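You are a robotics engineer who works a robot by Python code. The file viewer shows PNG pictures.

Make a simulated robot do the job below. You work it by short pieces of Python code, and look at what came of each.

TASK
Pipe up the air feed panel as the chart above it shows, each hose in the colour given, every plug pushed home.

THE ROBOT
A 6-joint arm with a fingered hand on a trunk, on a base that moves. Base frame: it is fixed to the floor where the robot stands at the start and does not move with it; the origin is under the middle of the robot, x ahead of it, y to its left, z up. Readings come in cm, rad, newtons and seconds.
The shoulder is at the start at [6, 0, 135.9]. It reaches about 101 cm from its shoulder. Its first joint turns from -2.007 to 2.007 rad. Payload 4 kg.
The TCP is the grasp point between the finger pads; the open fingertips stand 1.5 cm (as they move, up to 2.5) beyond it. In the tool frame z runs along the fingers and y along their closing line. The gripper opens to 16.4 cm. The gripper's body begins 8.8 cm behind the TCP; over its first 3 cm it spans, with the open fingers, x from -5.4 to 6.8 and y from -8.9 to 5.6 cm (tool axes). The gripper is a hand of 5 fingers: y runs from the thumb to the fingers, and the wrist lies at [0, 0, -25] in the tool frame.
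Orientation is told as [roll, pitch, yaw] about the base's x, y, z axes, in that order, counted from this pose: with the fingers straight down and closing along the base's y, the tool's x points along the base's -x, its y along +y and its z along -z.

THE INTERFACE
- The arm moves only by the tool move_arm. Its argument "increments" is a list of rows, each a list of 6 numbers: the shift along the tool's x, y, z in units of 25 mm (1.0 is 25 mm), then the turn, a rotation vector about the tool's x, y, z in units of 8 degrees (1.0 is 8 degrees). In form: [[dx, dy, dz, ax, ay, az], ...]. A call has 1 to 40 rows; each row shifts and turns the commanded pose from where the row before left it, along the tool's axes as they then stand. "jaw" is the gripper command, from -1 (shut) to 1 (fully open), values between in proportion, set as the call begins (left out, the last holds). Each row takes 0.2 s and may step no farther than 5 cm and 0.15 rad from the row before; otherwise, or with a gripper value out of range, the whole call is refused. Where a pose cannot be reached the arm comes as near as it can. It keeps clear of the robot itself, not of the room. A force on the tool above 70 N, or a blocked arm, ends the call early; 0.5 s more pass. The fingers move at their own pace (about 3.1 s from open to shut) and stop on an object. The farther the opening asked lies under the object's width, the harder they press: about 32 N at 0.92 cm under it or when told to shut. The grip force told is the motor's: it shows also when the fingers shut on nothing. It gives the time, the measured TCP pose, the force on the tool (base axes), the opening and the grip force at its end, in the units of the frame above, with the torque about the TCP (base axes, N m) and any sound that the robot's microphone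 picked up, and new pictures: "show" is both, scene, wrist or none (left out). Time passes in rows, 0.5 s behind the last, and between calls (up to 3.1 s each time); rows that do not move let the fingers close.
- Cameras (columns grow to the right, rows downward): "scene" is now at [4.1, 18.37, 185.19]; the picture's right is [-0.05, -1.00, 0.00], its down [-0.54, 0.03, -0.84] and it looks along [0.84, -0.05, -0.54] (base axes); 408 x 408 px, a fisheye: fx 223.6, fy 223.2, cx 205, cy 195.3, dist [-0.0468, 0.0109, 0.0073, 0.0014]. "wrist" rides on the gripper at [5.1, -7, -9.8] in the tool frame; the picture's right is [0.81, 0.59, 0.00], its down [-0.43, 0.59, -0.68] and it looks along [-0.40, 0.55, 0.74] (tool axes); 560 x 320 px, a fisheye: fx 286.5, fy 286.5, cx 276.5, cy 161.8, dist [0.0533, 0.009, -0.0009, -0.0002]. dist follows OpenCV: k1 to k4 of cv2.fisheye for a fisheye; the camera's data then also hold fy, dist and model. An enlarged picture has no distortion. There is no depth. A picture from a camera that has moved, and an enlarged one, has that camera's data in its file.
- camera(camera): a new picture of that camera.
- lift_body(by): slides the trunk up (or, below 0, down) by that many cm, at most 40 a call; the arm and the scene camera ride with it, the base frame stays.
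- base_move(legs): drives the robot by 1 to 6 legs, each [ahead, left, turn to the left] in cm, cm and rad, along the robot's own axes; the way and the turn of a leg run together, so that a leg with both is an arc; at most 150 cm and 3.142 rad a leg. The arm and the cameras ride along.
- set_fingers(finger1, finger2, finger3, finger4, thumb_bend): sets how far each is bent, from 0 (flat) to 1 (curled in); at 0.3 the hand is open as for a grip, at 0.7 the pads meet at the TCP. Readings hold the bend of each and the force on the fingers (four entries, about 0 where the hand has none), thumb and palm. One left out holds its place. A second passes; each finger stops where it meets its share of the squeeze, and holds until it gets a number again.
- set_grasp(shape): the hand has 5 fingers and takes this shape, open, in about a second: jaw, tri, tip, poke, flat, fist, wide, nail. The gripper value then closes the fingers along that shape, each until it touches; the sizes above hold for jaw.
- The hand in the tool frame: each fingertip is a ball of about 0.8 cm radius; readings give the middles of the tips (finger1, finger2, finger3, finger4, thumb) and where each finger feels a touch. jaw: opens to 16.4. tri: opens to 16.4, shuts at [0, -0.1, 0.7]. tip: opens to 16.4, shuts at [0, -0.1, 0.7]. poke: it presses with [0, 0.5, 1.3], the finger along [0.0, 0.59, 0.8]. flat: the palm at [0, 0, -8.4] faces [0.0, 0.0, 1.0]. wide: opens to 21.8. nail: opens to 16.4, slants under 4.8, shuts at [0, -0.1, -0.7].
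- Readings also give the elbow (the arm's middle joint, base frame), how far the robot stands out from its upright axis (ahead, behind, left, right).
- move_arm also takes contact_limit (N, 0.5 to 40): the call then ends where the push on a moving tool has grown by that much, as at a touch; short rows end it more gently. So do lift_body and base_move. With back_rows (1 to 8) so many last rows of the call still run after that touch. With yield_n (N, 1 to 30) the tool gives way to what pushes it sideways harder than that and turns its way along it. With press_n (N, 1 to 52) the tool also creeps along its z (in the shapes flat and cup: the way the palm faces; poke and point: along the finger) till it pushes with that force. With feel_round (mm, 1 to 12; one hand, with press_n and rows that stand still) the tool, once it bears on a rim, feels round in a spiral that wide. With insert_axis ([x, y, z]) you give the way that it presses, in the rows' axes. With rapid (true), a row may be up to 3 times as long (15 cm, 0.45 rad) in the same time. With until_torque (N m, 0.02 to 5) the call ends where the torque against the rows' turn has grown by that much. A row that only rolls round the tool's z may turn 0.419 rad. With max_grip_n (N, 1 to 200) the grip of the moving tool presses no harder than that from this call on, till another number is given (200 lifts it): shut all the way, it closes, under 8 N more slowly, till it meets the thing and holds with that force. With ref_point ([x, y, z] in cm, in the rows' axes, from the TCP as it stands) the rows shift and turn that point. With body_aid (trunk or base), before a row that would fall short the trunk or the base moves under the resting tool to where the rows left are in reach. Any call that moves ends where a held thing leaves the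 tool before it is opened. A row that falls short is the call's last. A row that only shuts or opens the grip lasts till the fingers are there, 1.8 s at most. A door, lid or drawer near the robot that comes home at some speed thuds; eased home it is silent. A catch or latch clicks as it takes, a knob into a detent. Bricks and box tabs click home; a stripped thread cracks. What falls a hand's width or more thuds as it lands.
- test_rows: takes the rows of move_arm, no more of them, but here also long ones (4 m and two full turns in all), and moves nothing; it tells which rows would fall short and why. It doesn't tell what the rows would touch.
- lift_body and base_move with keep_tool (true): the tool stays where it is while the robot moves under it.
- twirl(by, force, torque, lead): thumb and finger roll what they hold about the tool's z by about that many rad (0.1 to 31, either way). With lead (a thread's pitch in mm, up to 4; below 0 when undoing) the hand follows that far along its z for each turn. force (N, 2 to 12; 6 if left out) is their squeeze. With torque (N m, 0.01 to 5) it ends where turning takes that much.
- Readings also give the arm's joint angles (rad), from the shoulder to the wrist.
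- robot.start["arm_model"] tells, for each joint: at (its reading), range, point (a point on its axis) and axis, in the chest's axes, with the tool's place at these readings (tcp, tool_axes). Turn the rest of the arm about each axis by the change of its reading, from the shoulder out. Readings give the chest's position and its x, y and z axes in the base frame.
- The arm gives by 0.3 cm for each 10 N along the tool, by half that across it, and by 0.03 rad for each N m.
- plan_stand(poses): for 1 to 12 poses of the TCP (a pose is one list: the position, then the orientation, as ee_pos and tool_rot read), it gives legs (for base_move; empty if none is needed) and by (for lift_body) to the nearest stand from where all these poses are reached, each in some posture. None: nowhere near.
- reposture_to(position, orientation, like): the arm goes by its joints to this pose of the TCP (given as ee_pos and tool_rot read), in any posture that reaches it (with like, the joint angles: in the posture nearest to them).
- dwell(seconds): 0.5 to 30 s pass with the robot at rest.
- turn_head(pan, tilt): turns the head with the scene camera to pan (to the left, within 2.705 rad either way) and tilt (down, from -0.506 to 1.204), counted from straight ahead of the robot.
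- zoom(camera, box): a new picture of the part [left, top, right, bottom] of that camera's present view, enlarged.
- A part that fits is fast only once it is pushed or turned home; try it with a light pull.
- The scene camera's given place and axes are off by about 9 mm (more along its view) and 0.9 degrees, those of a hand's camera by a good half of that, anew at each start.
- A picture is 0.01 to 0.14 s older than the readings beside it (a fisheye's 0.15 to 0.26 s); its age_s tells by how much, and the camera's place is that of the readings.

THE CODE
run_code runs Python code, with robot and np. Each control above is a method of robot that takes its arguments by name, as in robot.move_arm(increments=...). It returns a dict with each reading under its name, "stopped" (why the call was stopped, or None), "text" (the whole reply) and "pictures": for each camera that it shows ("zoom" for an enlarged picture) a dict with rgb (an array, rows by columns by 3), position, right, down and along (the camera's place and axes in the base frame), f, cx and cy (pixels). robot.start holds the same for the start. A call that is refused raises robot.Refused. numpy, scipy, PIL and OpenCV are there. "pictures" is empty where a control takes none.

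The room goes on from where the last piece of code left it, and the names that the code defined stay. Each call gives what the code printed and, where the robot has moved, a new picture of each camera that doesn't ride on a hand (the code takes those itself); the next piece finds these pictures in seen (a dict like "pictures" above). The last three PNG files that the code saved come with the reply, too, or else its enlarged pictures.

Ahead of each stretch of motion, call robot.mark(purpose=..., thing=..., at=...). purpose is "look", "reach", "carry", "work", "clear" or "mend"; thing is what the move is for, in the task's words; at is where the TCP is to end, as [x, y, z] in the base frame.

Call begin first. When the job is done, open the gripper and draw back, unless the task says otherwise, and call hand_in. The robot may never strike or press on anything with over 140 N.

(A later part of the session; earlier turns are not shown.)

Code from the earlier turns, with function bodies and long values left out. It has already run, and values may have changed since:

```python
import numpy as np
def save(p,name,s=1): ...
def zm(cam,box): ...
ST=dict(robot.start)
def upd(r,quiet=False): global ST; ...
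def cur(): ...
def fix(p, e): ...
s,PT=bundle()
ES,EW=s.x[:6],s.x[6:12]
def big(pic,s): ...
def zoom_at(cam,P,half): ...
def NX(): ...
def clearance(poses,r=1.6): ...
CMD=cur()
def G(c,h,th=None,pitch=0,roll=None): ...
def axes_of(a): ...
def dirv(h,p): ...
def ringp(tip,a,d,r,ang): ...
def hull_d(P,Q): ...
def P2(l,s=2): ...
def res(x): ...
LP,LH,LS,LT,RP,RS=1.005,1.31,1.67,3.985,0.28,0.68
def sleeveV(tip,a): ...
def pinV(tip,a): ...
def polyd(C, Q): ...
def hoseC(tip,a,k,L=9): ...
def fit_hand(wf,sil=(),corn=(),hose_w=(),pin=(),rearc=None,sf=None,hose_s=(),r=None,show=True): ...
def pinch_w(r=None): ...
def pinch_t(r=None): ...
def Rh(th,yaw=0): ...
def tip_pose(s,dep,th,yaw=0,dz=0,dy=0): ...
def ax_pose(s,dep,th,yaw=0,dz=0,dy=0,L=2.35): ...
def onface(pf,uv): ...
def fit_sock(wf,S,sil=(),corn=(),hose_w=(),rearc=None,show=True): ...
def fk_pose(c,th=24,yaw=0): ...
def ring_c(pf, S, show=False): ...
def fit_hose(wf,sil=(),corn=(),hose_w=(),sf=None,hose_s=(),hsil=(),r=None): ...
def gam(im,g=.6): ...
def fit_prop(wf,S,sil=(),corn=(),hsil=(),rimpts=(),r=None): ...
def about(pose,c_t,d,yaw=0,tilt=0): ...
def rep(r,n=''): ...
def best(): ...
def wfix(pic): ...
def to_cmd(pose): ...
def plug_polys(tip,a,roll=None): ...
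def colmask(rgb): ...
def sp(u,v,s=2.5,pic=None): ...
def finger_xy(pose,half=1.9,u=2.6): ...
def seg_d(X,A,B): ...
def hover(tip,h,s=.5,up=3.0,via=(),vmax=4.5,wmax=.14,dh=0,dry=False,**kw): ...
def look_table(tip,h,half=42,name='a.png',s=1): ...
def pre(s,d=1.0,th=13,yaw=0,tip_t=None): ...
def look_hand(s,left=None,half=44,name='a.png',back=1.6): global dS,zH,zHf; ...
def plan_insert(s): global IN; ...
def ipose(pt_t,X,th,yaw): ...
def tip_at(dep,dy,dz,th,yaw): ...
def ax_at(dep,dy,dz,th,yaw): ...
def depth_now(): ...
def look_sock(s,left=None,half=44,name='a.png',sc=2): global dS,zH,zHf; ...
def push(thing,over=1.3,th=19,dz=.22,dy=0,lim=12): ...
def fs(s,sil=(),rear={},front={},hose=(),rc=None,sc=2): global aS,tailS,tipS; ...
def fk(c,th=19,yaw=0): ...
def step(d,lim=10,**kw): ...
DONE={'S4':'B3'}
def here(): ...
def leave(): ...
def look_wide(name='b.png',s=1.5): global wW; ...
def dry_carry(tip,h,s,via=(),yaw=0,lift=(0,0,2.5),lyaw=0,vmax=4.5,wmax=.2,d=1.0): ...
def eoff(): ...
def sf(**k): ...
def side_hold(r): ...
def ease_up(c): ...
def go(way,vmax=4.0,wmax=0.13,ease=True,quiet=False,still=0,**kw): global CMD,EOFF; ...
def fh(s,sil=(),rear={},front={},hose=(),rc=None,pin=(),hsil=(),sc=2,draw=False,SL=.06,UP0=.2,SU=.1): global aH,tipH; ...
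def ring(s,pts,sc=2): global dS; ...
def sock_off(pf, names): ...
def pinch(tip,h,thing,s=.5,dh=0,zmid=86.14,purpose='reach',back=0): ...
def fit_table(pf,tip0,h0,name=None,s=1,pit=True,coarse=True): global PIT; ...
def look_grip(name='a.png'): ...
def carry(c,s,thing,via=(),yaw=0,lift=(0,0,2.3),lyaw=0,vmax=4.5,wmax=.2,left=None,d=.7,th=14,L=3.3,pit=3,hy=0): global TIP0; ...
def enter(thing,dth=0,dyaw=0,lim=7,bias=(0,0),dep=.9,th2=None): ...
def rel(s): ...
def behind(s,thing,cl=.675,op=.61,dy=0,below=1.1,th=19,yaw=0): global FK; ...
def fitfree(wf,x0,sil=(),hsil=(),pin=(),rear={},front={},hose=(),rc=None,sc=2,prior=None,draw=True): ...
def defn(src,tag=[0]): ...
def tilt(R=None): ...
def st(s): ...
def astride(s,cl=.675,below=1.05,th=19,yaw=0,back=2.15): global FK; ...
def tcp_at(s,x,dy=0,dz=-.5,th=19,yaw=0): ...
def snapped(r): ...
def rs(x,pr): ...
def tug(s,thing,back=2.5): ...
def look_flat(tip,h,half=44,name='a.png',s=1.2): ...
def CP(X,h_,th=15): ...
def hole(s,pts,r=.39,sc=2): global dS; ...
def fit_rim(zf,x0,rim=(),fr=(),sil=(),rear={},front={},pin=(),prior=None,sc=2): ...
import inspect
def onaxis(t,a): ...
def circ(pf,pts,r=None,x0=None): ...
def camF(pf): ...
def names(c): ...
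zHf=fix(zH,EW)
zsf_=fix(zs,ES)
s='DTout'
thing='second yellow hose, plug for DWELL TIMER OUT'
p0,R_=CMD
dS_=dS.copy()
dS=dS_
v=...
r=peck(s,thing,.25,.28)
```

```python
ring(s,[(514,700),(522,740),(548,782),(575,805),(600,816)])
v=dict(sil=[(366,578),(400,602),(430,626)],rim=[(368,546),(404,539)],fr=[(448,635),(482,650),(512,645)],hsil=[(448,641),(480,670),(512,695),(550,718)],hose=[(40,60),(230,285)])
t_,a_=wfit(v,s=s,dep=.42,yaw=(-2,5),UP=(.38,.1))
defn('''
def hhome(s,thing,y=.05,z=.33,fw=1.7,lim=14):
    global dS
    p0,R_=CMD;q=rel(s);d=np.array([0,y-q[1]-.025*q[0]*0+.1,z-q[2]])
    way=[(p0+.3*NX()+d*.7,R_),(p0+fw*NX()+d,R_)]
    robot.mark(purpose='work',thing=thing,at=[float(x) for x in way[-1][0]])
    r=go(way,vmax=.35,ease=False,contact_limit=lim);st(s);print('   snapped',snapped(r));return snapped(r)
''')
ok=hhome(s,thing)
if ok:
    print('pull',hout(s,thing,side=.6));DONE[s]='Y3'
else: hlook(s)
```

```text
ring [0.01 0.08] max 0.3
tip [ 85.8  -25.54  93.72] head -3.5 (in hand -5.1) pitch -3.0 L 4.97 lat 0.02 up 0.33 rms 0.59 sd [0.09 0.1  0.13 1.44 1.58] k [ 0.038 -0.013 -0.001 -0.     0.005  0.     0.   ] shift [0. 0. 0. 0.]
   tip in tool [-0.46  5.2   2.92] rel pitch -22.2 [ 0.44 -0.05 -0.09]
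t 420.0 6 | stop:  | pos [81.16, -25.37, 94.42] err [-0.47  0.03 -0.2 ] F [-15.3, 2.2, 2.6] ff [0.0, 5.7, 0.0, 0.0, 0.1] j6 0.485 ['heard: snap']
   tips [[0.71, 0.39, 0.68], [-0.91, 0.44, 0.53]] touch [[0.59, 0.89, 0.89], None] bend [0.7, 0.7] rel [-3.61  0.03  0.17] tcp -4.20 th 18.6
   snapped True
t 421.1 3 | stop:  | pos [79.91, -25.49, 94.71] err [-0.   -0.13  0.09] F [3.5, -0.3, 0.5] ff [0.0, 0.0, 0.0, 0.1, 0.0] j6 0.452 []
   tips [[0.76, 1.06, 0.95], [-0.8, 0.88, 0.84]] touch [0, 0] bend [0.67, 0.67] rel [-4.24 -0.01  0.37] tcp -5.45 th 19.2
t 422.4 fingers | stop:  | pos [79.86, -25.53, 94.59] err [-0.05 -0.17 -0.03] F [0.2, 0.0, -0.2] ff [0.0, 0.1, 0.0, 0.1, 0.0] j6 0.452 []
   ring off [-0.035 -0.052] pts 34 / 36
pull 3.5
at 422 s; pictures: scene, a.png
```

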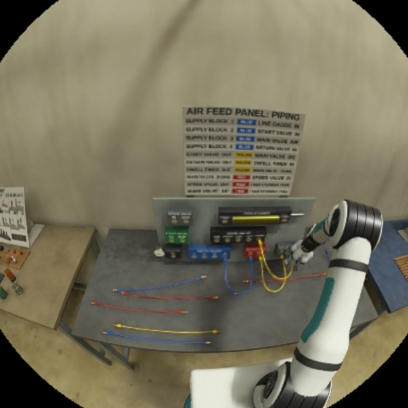

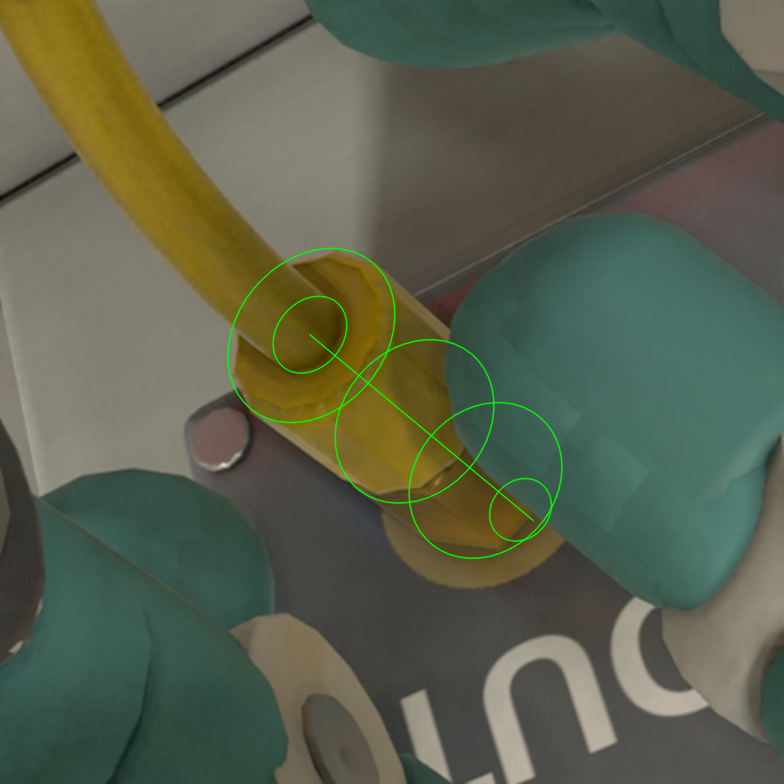

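```python
zs=zm('scene',[85,225,245,360]);zsf=fix(zs,ES);save(big(zs,2.5),'a.png')
tip,h=find([80.8,14.7],-71);print(ST['bend'])
```

```text
table plug [80.83 14.68 85.75] h -70.7 pitch 0.0 fill 0.78
[0.6, 0.59, 0.59, 0.6, 1.0]
at 422 s; pictures: a.png, b.png
```

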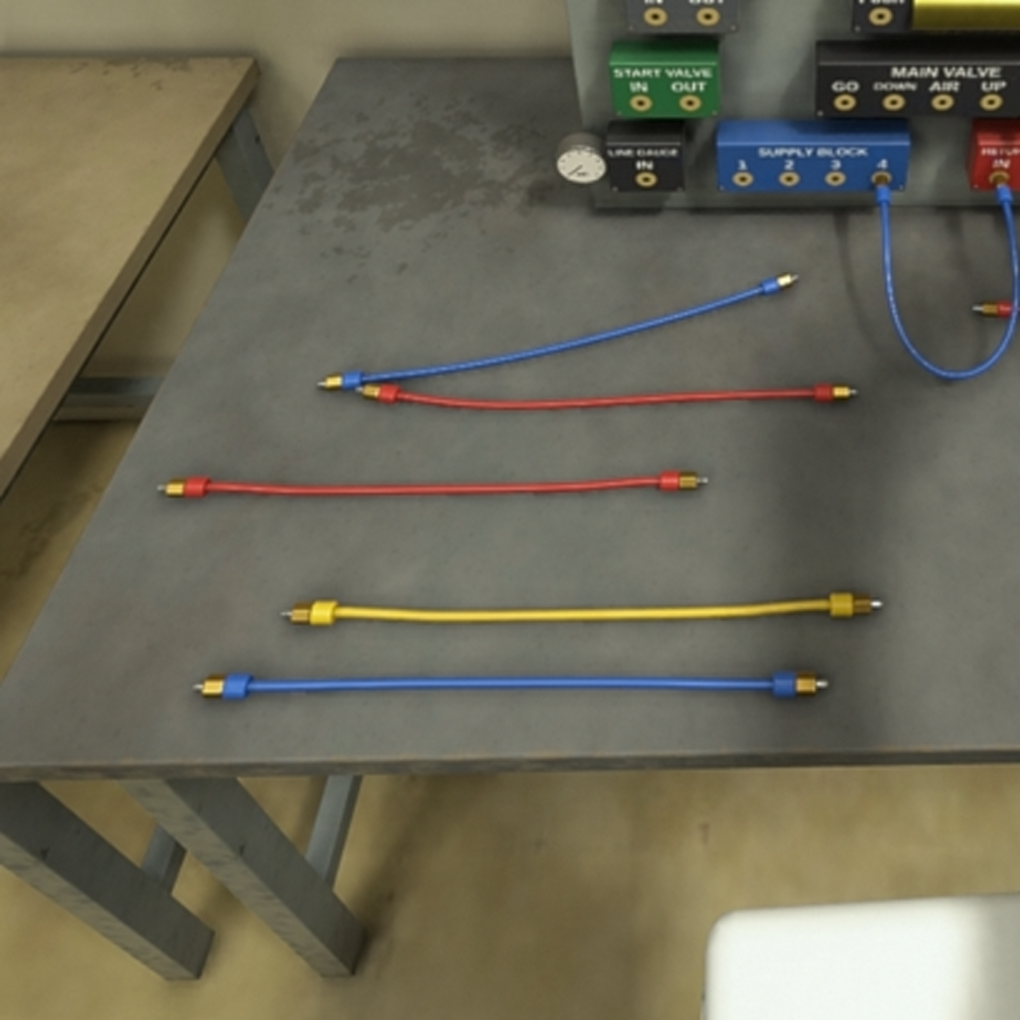

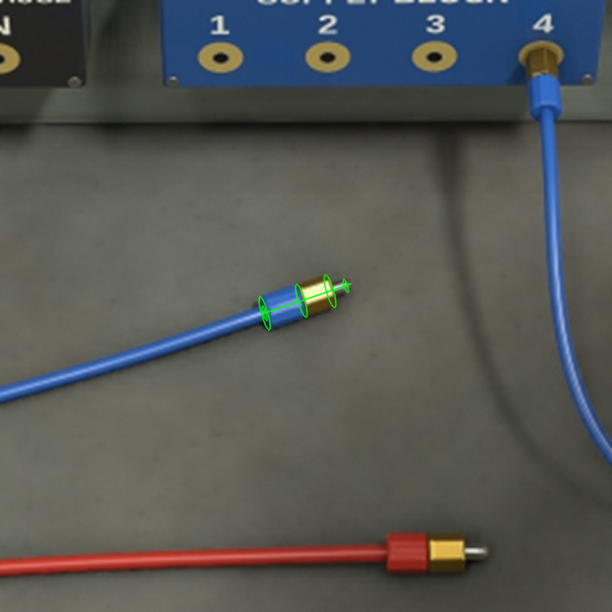

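```python
TH=1.5
defn(inspect.getsource(hover).replace("(3.2,11.7)","(3.1,2.9)"))
defn(inspect.getsource(hcarry).replace("(1.0,11.7)","(1.1,1.1)"))
defn('''
def approach(tip,h,thing,via,purpose='reach',s=-.75,dh=3,wmax=.148,zmid=86.05,dry=False):
    if dry: return hover(tip,h,s=s,up=2.2,via=via,wmax=wmax,dh=dh,dry=True)
    robot.mark(purpose=purpose,thing=thing,at=[float(x) for x in pick_pose(tip-LT*hv(h),h,s=s)[0]])
    r=hover(tip,h,s=s,up=2.2,via=via,wmax=wmax,dh=dh,still=2)
    if r['stopped']: return None,tip,h
    tip,h=look_table(tip,h);tip,h=look_flat(np.r_[tip[:2],ZT],h,name='b.png')
    return hpinch(tip,h,thing,s=s,dh=dh,zmid=zmid,cl=(.708,.708),purpose=purpose)
''')
defn(inspect.getsource(hpinch).replace("r=go([c],vmax=1.5,ease=True)","r=go([c],vmax=1.5,ease=True,still=1)").replace("abs(al)>.45","al>.45 or al<-.35"))
s='S1';thing='blue hose, plug for SUPPLY BLOCK 1'
p,R=here();via=[(p+[-1.5,0,3.6],R),G([69,-17,102],-8,14),G([68,4,101],-40,8),G([77.5,18.5,94],h+5)]
approach(tip,h,thing,via,dry=True)
```

```text
17 rows {'table': (2.2, 'f1', 16), 'panel': (5.15, 'f3', 0), 'blocks': (1.75, 'f3', 0), 'barrel': (9.51, 'body', 0)}
every row is in reach
fingertips at the last pose, as now bent (base frame): [[81.0, 22.7, 88.0], [81.3, 19.4, 88.2], [78.0, 18.0, 88.1], [75.9, 20.7, 88.1], [79.7, 18.4, 92.9]]
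at 422 s; pictures: scene
```

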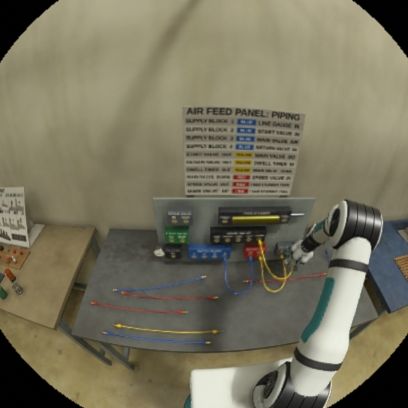

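```python
via=[(p+[-1.5,0,3.6],R),G([67.5,-18,102.5],-8,14),G([66.5,3,101],-40,8),G([77.5,18.5,94],h+5)]
c,tip,h=approach(tip,h,thing,via)
```

```text
17 rows {'table': (2.2, 'f1', 16), 'panel': (5.18, 'f3', 0), 'blocks': (1.78, 'f3', 0), 'barrel': (9.5, 'body', 0)}
t 426.6 19 | stop:  | pos [78.89, 21.13, 88.59] err [ 0.28  0.08 -0.34] F [0.1, -0.6, 0.4] ff [0.0, 0.1, 0.1, 0.0, 0.0] j6 0.75 []
   table plug [80.85 14.47 85.75] h -70.6 pitch -0.2 fill 0.92
   table plug [80.83 14.47 85.75] h -70.8 pitch 0.0 fill 0.91
t 427.9 4 | stop:  | pos [78.73, 20.76, 86.56] err [ 0.28  0.04 -0.38] F [0.0, 0.1, 0.1] ff [0.0, 0.0, 0.0, 0.0, 0.1] j6 0.719 []
   table plug [80.85 14.56 85.75] h -71.2 pitch 0.0 fill 0.89
   off along -0.05 lat -0.10 dz 0.14
t 429.2 fingers | stop:  | pos [78.68, 20.71, 86.76] err [ 0.23 -0.01 -0.18] F [-0.2, -0.9, 2.3] ff [0.0, 0.0, 2.2, 0.0, 0.0] j6 0.723 []
   tips [[1.13, 0.75, 0.78], [-0.74, 0.7, 0.8]] pinch z 85.99
at 429 s; pictures: scene, b.png, c.png, a.png
```

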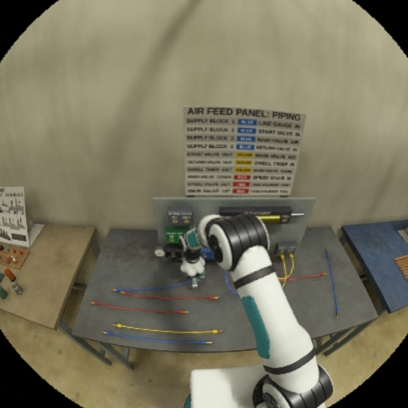

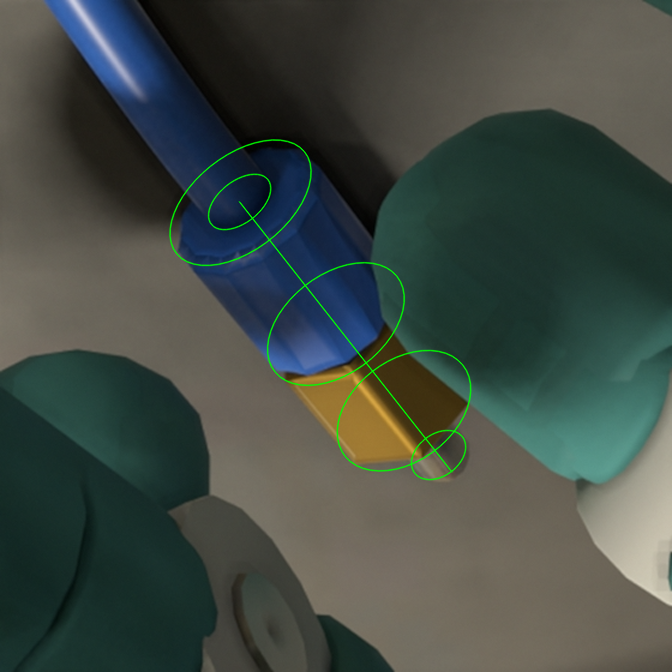

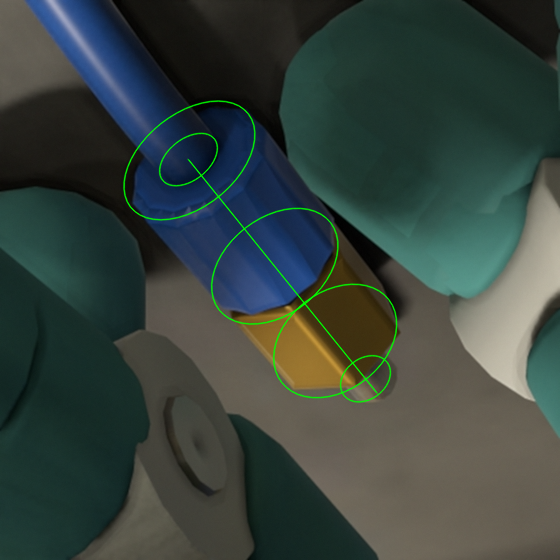

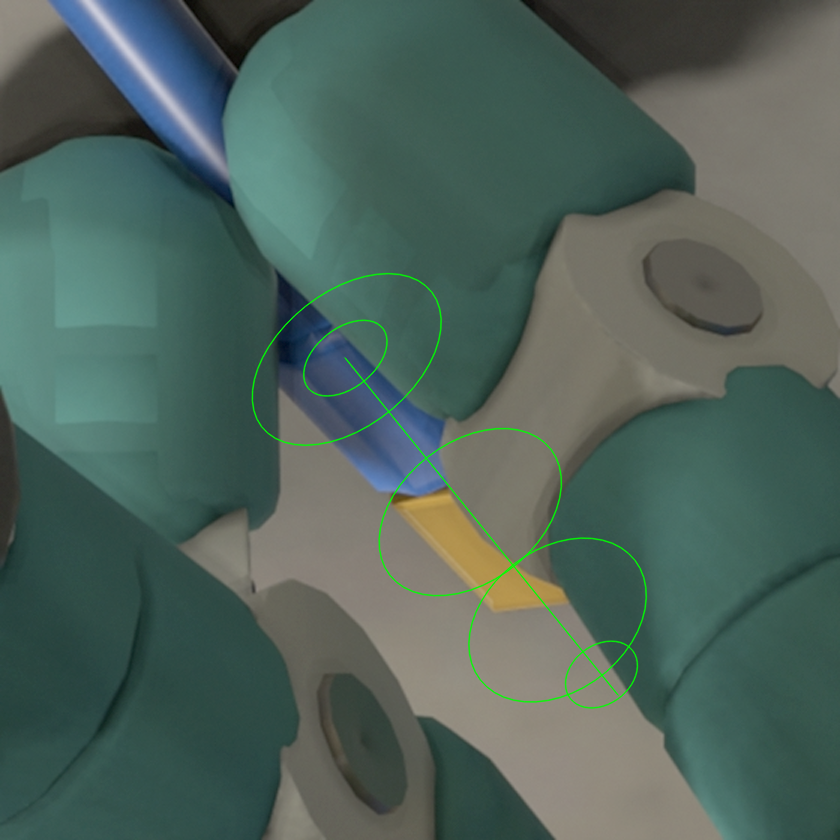

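```python
defn('''
def secure(s,thing,d=(0,0,2.3),yaw=0,th=12,sides=(.716,.73)):
    robot.mark(purpose='carry',thing=thing,at=[float(x) for x in PT[s]-6*NX()])
    d=np.array(d,float);pt=pinch_t();dt=tilt(CMD[1])-th
    r=run([about(CMD,pt,d*[g,g,f],yaw*g,dt*g) for f,g in((.14,0),(.38,.15),(.68,.48),(.92,.83),(1,1))]);print('   tips',r['fingertips'][:4])
    r=sf(finger1=sides[0],finger4=sides[1]);r=upd(robot.dwell(seconds=.5),True);print('   ',r['bend'],r['fingertips'][:4]);glook()
''')
secure(s,thing)
```

```text
t 430.6 5 | stop:  | pos [78.67, 20.76, 88.86] err [ 0.27 -0.08 -0.23] F [-0.6, 0.1, 0.1] ff [0.1, 0.1, 0.0, 0.0, 0.0] j6 0.782 []
   tips [[2.77, -0.86, 0.72], [1.23, 0.69, 0.87], [-0.56, 0.48, 0.88], [-2.71, -0.92, 0.63]]
t 431.8 fingers | stop:  | pos [78.68, 20.74, 88.91] err [ 0.28 -0.1  -0.18] F [-0.5, 0.5, -0.9] ff [0.0, 0.0, 0.0, 0.0, 0.0] j6 0.771 []
    [0.67, 0.66, 0.68, 0.72, 1.0] [[1.13, -0.49, 0.76], [1.2, 0.78, 0.89], [-0.39, 0.73, 0.99], [-0.49, -0.43, 0.41]]
at 432 s; pictures: scene, a.png, b.png
```

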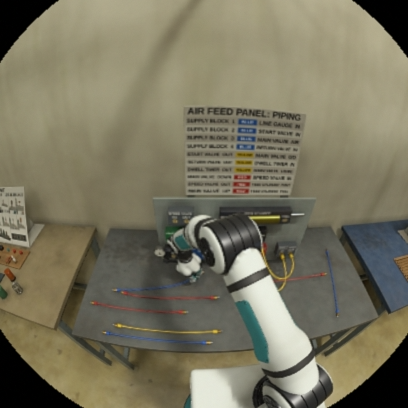

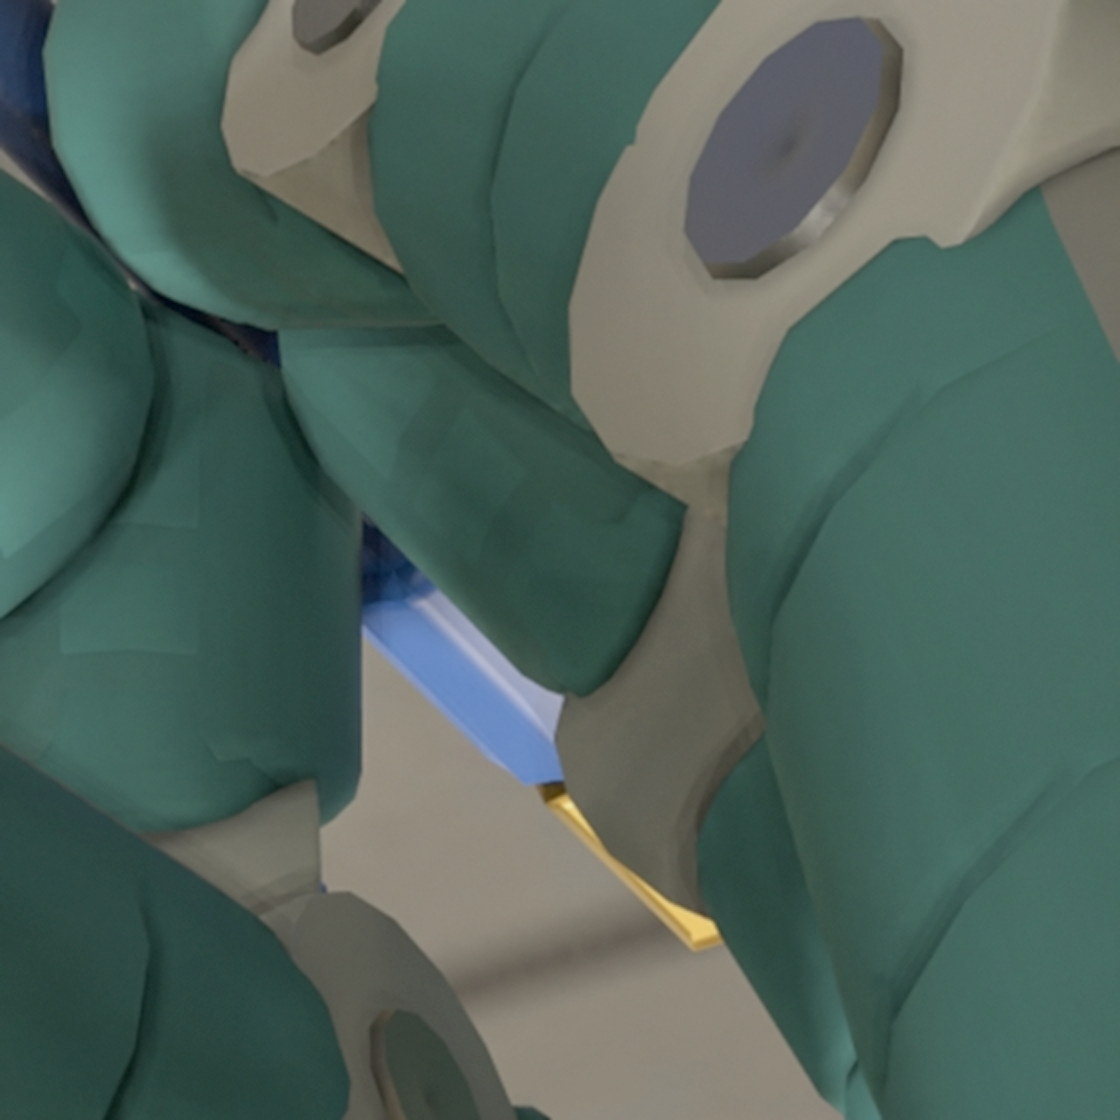

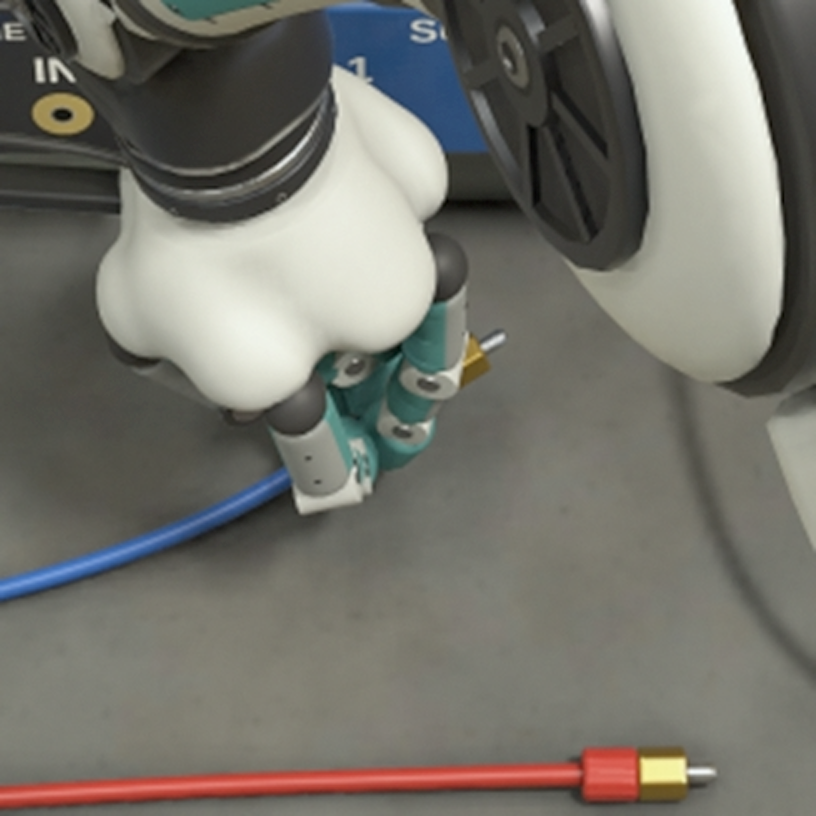

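```python
v=dict(sil=[(365,634),(420,687),(490,753)],rim=[(366,602),(420,595)],fr=[(525,783),(560,780)],hsil=[(540,792),(600,853),(690,945)],front={2:(697,948)},hose=[(20,80)])
vs=dict(pic=zsf_,sg=.04,shift=1,pin=[(506,335),(490,337),(495,349)],hsil=[(468,336),(490,370),(468,385)],hose=[(280,484),(230,510),(170,537),(100,563)])
t_,a_=wfit(v,[vs],yaw=(0,8),rp=(-5,8),UP=(.3,.2),draw=True);p,R=cur()
t_,a_,H=fit3([dict(v,pic=zHf),vs],np.r_[t_,hhead(),7],UP=(.3,.2),LAT=(0,.08),draw=False);print(np.round(((H-p)@R)[2:16:2],2).tolist(),tilt())
```

```text
tip [81.47 15.58 89.04] head -62.7 (in hand 3.6) pitch 13.3 L 4.97 lat 0.09 up 0.28 rms 0.88 sd [0.03 0.09 0.07 0.91 0.97] k [ 0.044  0.042 -0.012  0.    -0.039 -0.004  0.   ] shift [ 0.   -0.11  0.    0.  ]
   tip in tool [0.63 5.72 1.13] rel pitch 0.9 
tip [81.47 15.58 89.05] head -62.6 (in hand 3.7) pitch 13.4 L 4.97 lat 0.09 up 0.29 rms 0.87 sd [0.03 0.09 0.07 0.9  0.97] k [ 0.043  0.039 -0.011  0.    -0.039 -0.004  0.   ] shift [ 0.   -0.11  0.    0.  ]
[[0.35, 1.25, 1.21], [0.31, 0.75, 1.23], [0.28, 0.25, 1.26], [0.23, -0.25, 1.27], [0.18, -0.74, 1.28], [0.12, -1.24, 1.27], [0.06, -1.74, 1.25]] 12.433083097798445
at 432 s; pictures: b.png, c.png
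```

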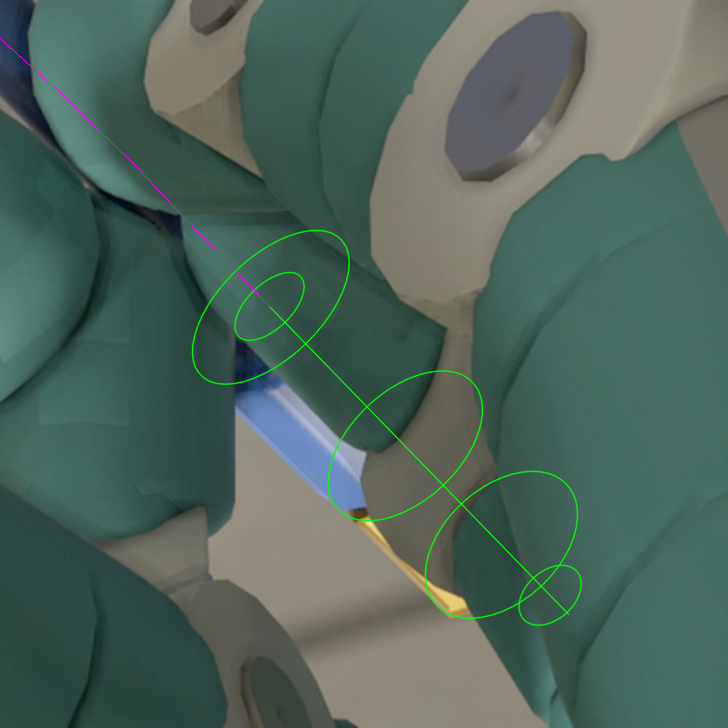

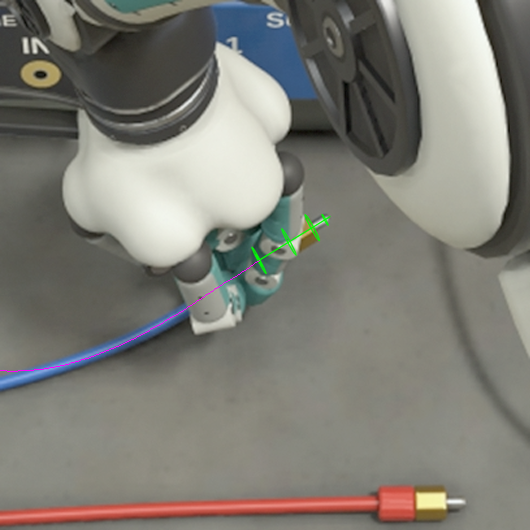

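```python
print(ST['clock'], ST['bend'])
pt=pinch_t();dt=tilt(CMD[1])-28;tg=about(CMD,pt,[0,0,86.65-pinch_w()[2]],0,dt)
print(np.round(tg[0],2),tilt(tg[1]),clearance([tg],(1.1,2.3)))
robot.mark(purpose='mend',thing=thing,at=[float(x) for x in tg[0]])
r=sf(finger1=.63,finger4=.63)
r=go([tg],vmax=.6,wmax=.07,ease=False,still=1);print(r['fingertips'][:4],np.round(pinch_w(),2),tilt());glook()
```

```text
432.3 [0.67, 0.66, 0.68, 0.72, 1.0]
[78.34 21.   87.3 ] 27.999999999999996 {'table': (0.35, 'f1', 0), 'panel': (7.43, 'f1', 0), 'blocks': (4.42, 'body', 0), 'barrel': (21.91, 'body', 0)}
t 433.3 fingers | stop:  | pos [78.68, 20.73, 88.91] err [ 0.28 -0.11 -0.18] F [-0.4, 0.4, -0.6] ff [0.0, 0.0, 0.0, 0.1, 0.0] j6 0.771 []
t 434.7 5 | stop:  | pos [78.56, 20.96, 87.05] err [ 0.22 -0.04 -0.25] F [-0.2, 0.1, 0.6] ff [0.0, 0.1, 0.1, 0.0, 0.1] j6 0.899 []
[[2.07, -0.7, 0.69], [1.22, 0.58, 0.81], [-0.49, 0.47, 0.86], [-2.13, -0.67, 0.61]] [79.22 20.3  86.56] 27.960279574715365
at 435 s; pictures: scene, a.png, b.png
```

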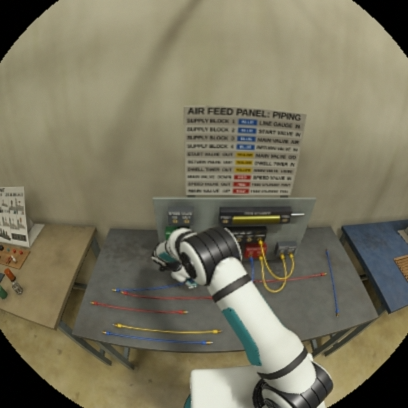

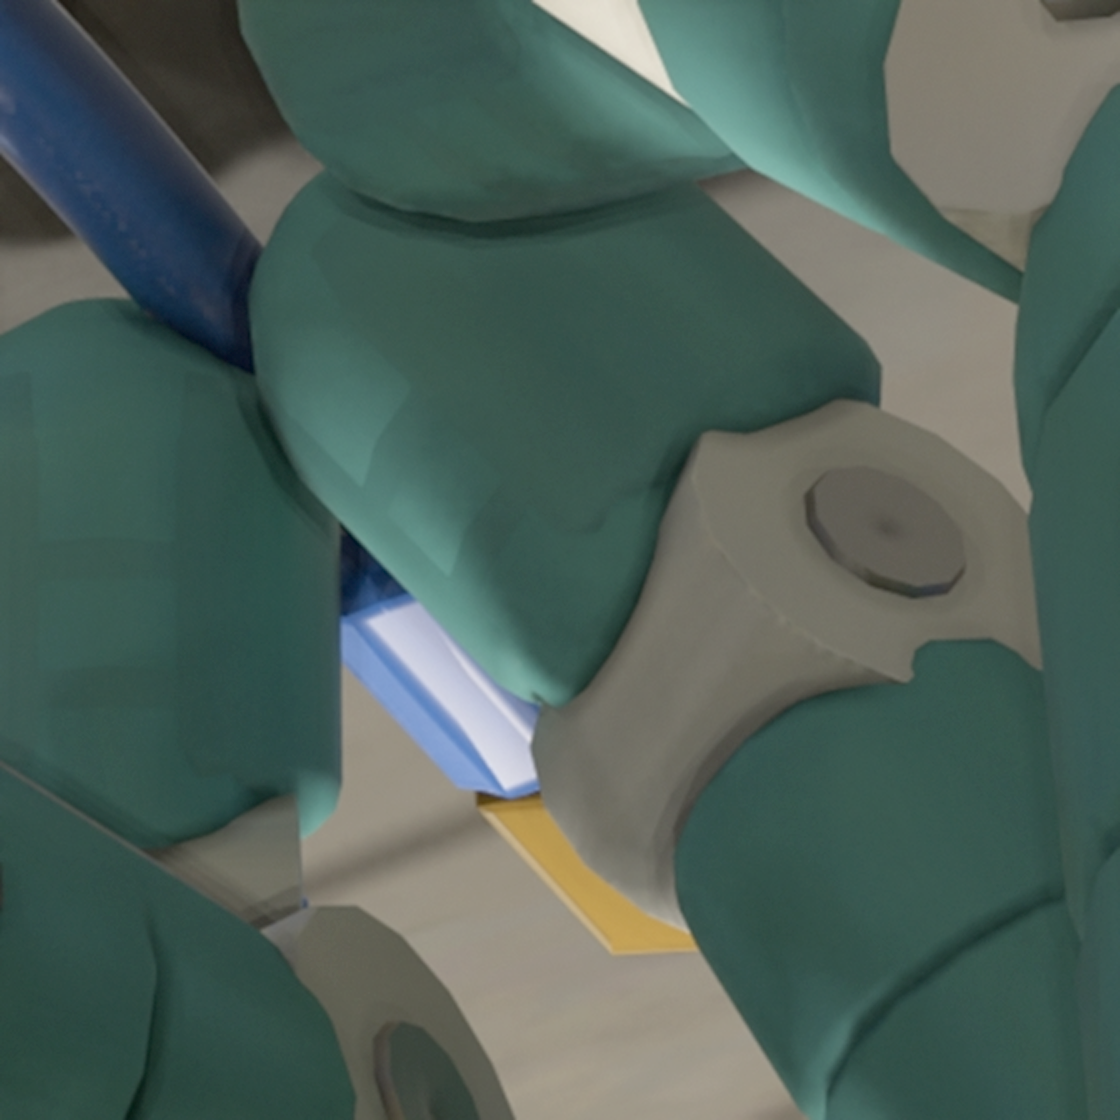

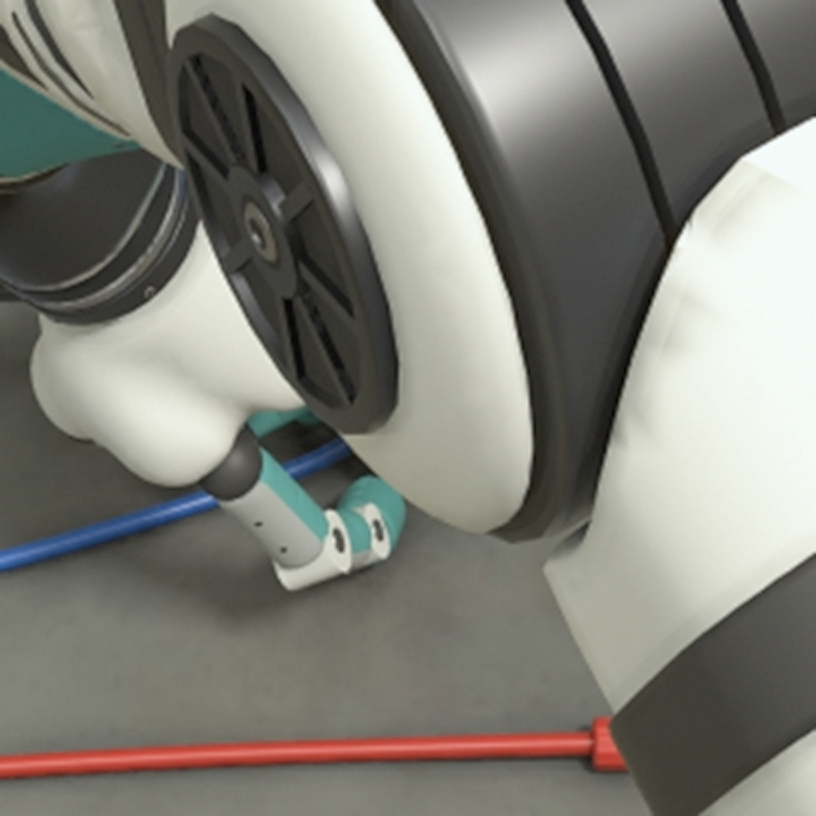

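```python
p,R=cur()
zw2=zoom_at('wrist',p+R@[0,-2,1],70);zw2f=fix(zw2,EW);save(gam(big(zw2,1.5),.6),'a.png')
v=dict(sil=[(345,665),(400,727),(450,783)],rim=[(345,620),(405,597)],fr=[(470,791),(503,798),(538,792)],hsil=[(478,806),(545,880),(605,948),(650,951)],hose=[(20,70),(110,180),(195,290)])
vs=dict(pic=zsf_,sg=.05,shift=1,hose=[(335,450),(300,466),(190,505),(120,527),(50,548)])
t_,a_,H=fit3([dict(v,pic=zHf),vs],np.r_[pinch_w()+5*dirv(hhead(),26),hhead(),26],UP=(.28,.1),LAT=(0,.08),draw=False)
print(np.round(R.T@(t_-p),2),np.round(((H-p)@R)[2:20:2],2).tolist(),np.round(H[::6,2],2))
```

```text
tip [80.68 15.97 88.51] head -67.6 (in hand -1.0) pitch 25.5 L 4.96 lat 0.18 up 0.22 rms 0.62 sd [0.08 0.14 0.1  1.13 1.43] k [ 0.029 -0.03   0.006  0.001 -0.098  0.002  0.001] shift [0.   0.01 0.   0.  ]
[0.1  5.47 1.25] [[0.17, 0.99, 1.06], [0.18, 0.49, 1.05], [0.19, -0.01, 1.03], [0.21, -0.5, 0.99], [0.24, -1.0, 0.92], [0.26, -1.49, 0.83], [0.3, -1.98, 0.72], [0.33, -2.46, 0.58], [0.37, -2.93, 0.43]] [86.79 86.13 85.62 85.3  85.17 85.23 85.45 85.81 86.28 86.85]
at 435 s; pictures: a.png
```

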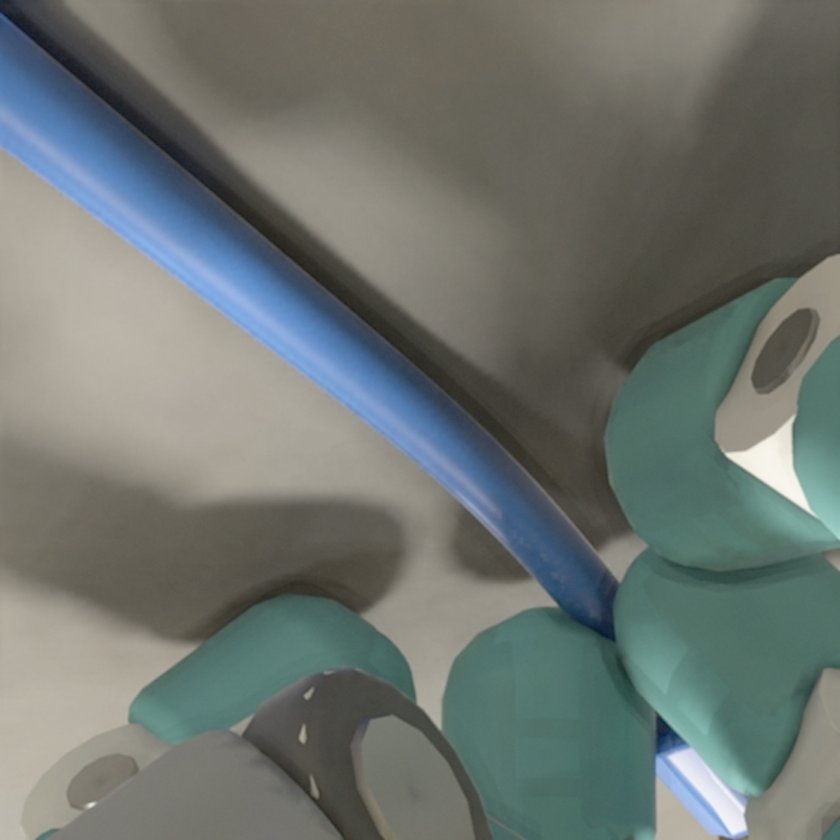

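```python
r=sf(finger1=.712,finger4=.724);r=upd(robot.dwell(seconds=.5),True);print(r['bend'],r['fingertips'][:4],r['wrist_force']);glook()
```

```text
t 435.6 fingers | stop:  | pos [78.56, 20.99, 87.03] err [ 0.22 -0.01 -0.27] F [-0.2, 0.1, 0.0] ff [0.0, 0.0, 0.0, 0.0, 0.0] j6 0.897 []
[0.67, 0.66, 0.68, 0.71, 1.0] [[1.05, -0.47, 0.77], [1.04, 0.8, 0.85], [-0.42, 0.64, 1.02], [-0.58, -0.54, 0.44]] [0.6, 1.0, -0.2]
at 436 s; pictures: scene, a.png, b.png
```

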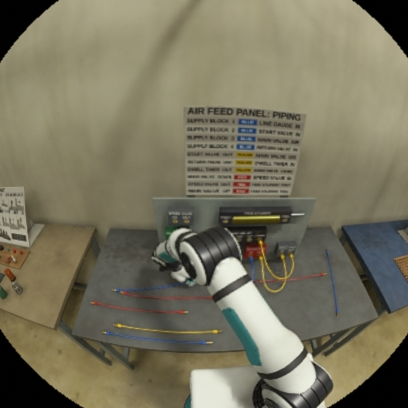

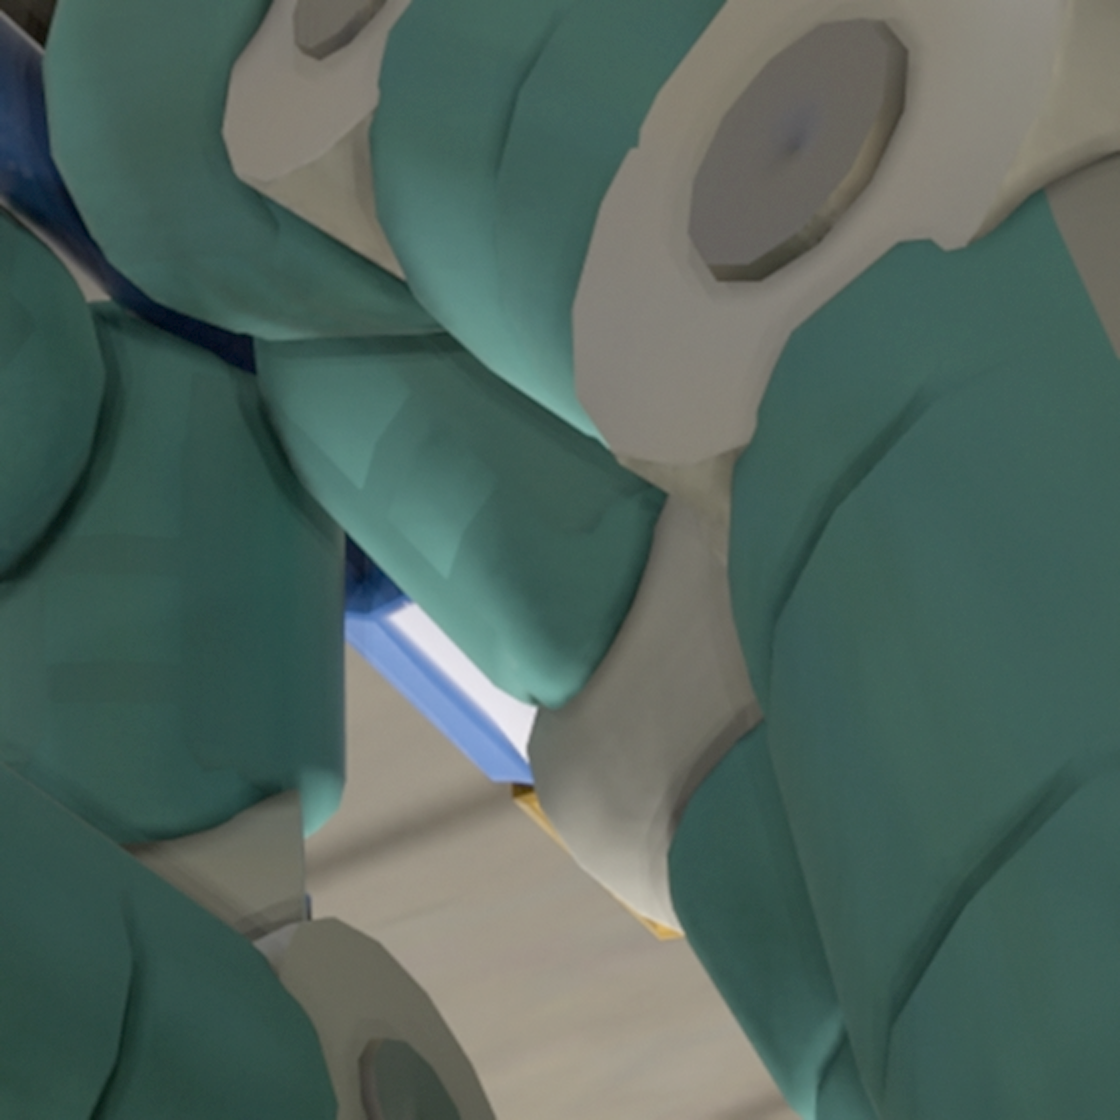

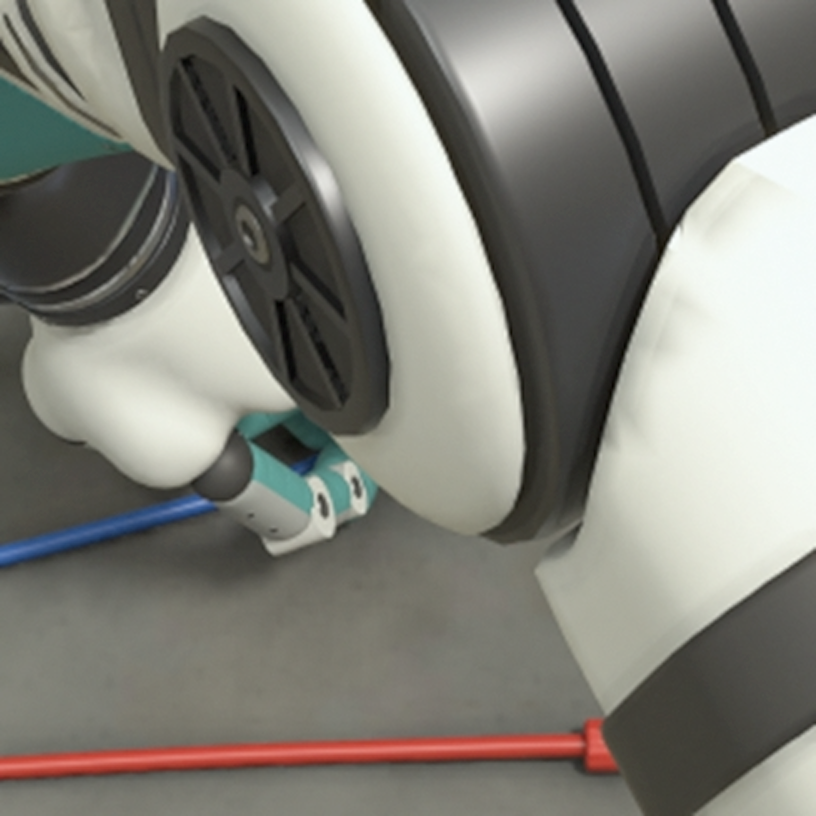

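```python
GRIP=dict(tip=np.array([.55,5.6,1.25]),a=np.array([.06,.998,.02]),mid=pinch_t())
via=[G([77.5,19.5,89.5],-52,20),G([75.5,19.8,92.8],-20,10)]
r=hcarry(s,thing,via,th=5.5,yaw=-2,d=.9,vmax=2.5)
```

```text
12 rows th 5.5 yaw -2.0 {'table': (1.13, 'f1', 0), 'panel': (5.4, 'body', 11), 'blocks': (2.27, 'body', 11), 'barrel': (11.28, 'wrist', 11)}
t 439.0 14 | stop:  | pos [79.84, 19.76, 94.17] err [ 0.04 -0.18 -0.22] F [-0.2, 0.6, -0.3] ff [0.1, 0.0, 0.1, 0.1, 0.0] j6 0.709 []
   tips [[1.17, 0.89, 0.87], [-0.42, 0.64, 1.02]] touch [0, 0] bend [0.66, 0.68] rel [-5.8  -0.01 -0.38] tcp -6.66 th 5.6
   no ring
at 439 s; pictures: scene, a.png
```

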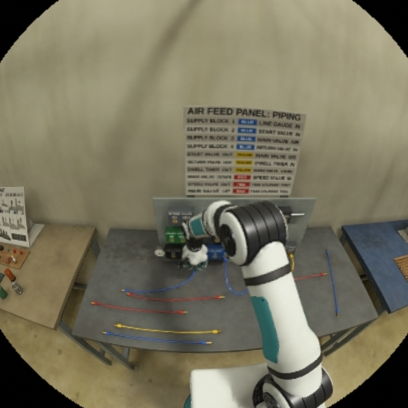

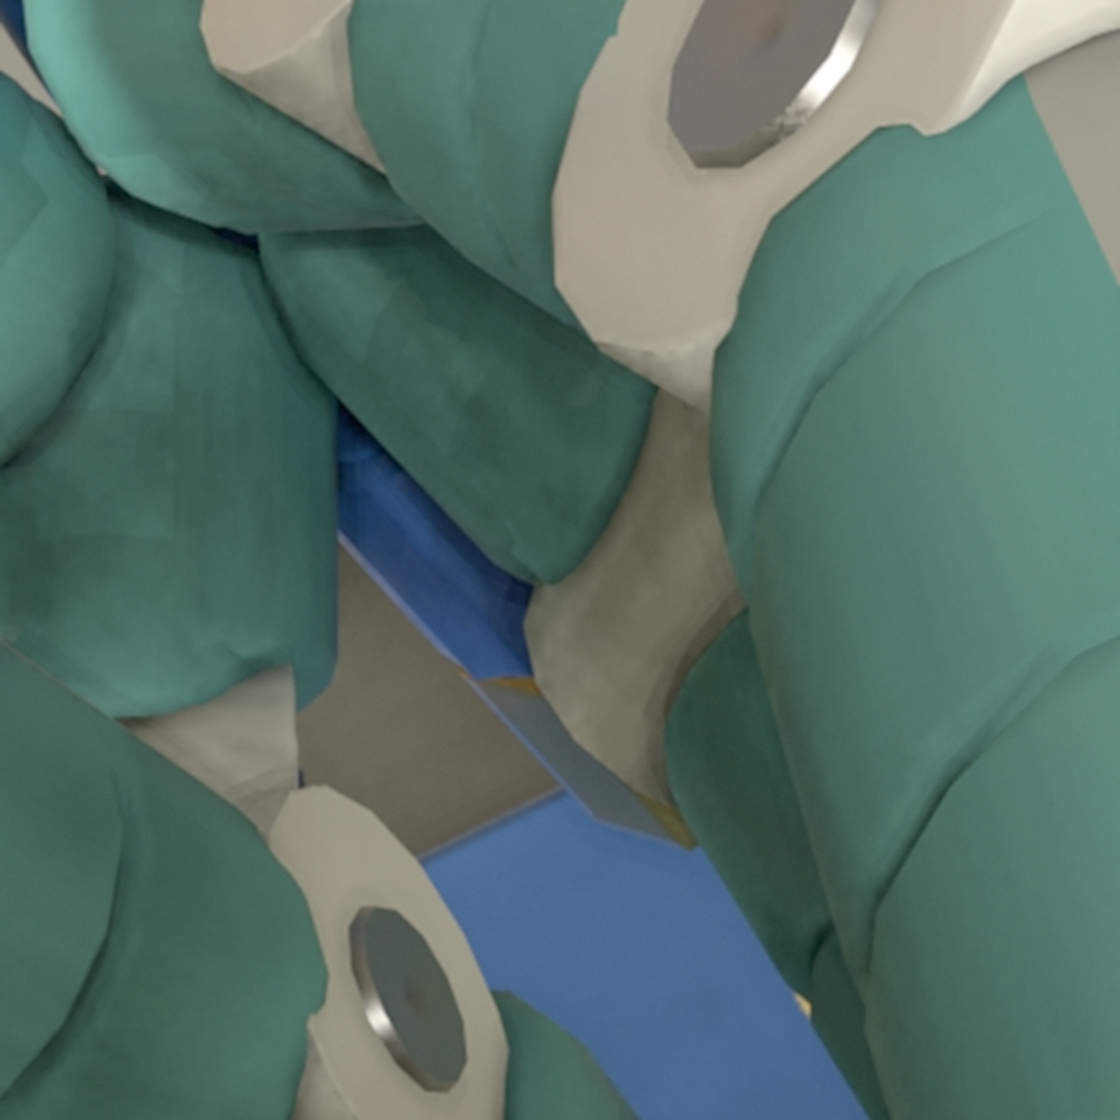

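```python
v=dict(sil=[(340,541),(390,597),(440,652)],fr=[(470,679),(530,676)],hsil=[(463,676),(520,738),(590,813),(640,833)],front={2:(594,817),1:(697,850)})
dS=np.zeros(3)
t_,a_=wfit(v,yaw=(0,8),rp=(-2,6),UP=(.28,.1),s=s,draw=True)
print('ring pts',[np.round(onface(zHf,q)-PT[s],2) for q in P2([(795,993),(808,1014)])],'edge',[np.round(onface(zHf,q)-PT[s],2) for q in P2([(430,858),(555,795)])])
look_wide('a.png',2)
```

```text
tip [85.49 19.89 93.59] head -1.9 (in hand 0.2) pitch 6.9 L 4.78 lat -0.09 up 0.30 rms 0.36 sd [0.12 0.08 0.14 1.04 1.64] k [ 0.04  0.    0.    0.   -0.   -0.   -0.  ] shift [0. 0. 0. 0.]
   tip in tool [0.47 5.55 1.12] rel pitch 1.3 [-1.02 -0.24 -0.14]
ring pts [array([-0.02, -0.88, -0.09]), array([-0.02, -0.83,  0.07])] edge [array([-0.08, -3.01, -2.11]), array([-0.05, -2.1 , -2.12])]
at 439 s; pictures: b.png, a.png
```

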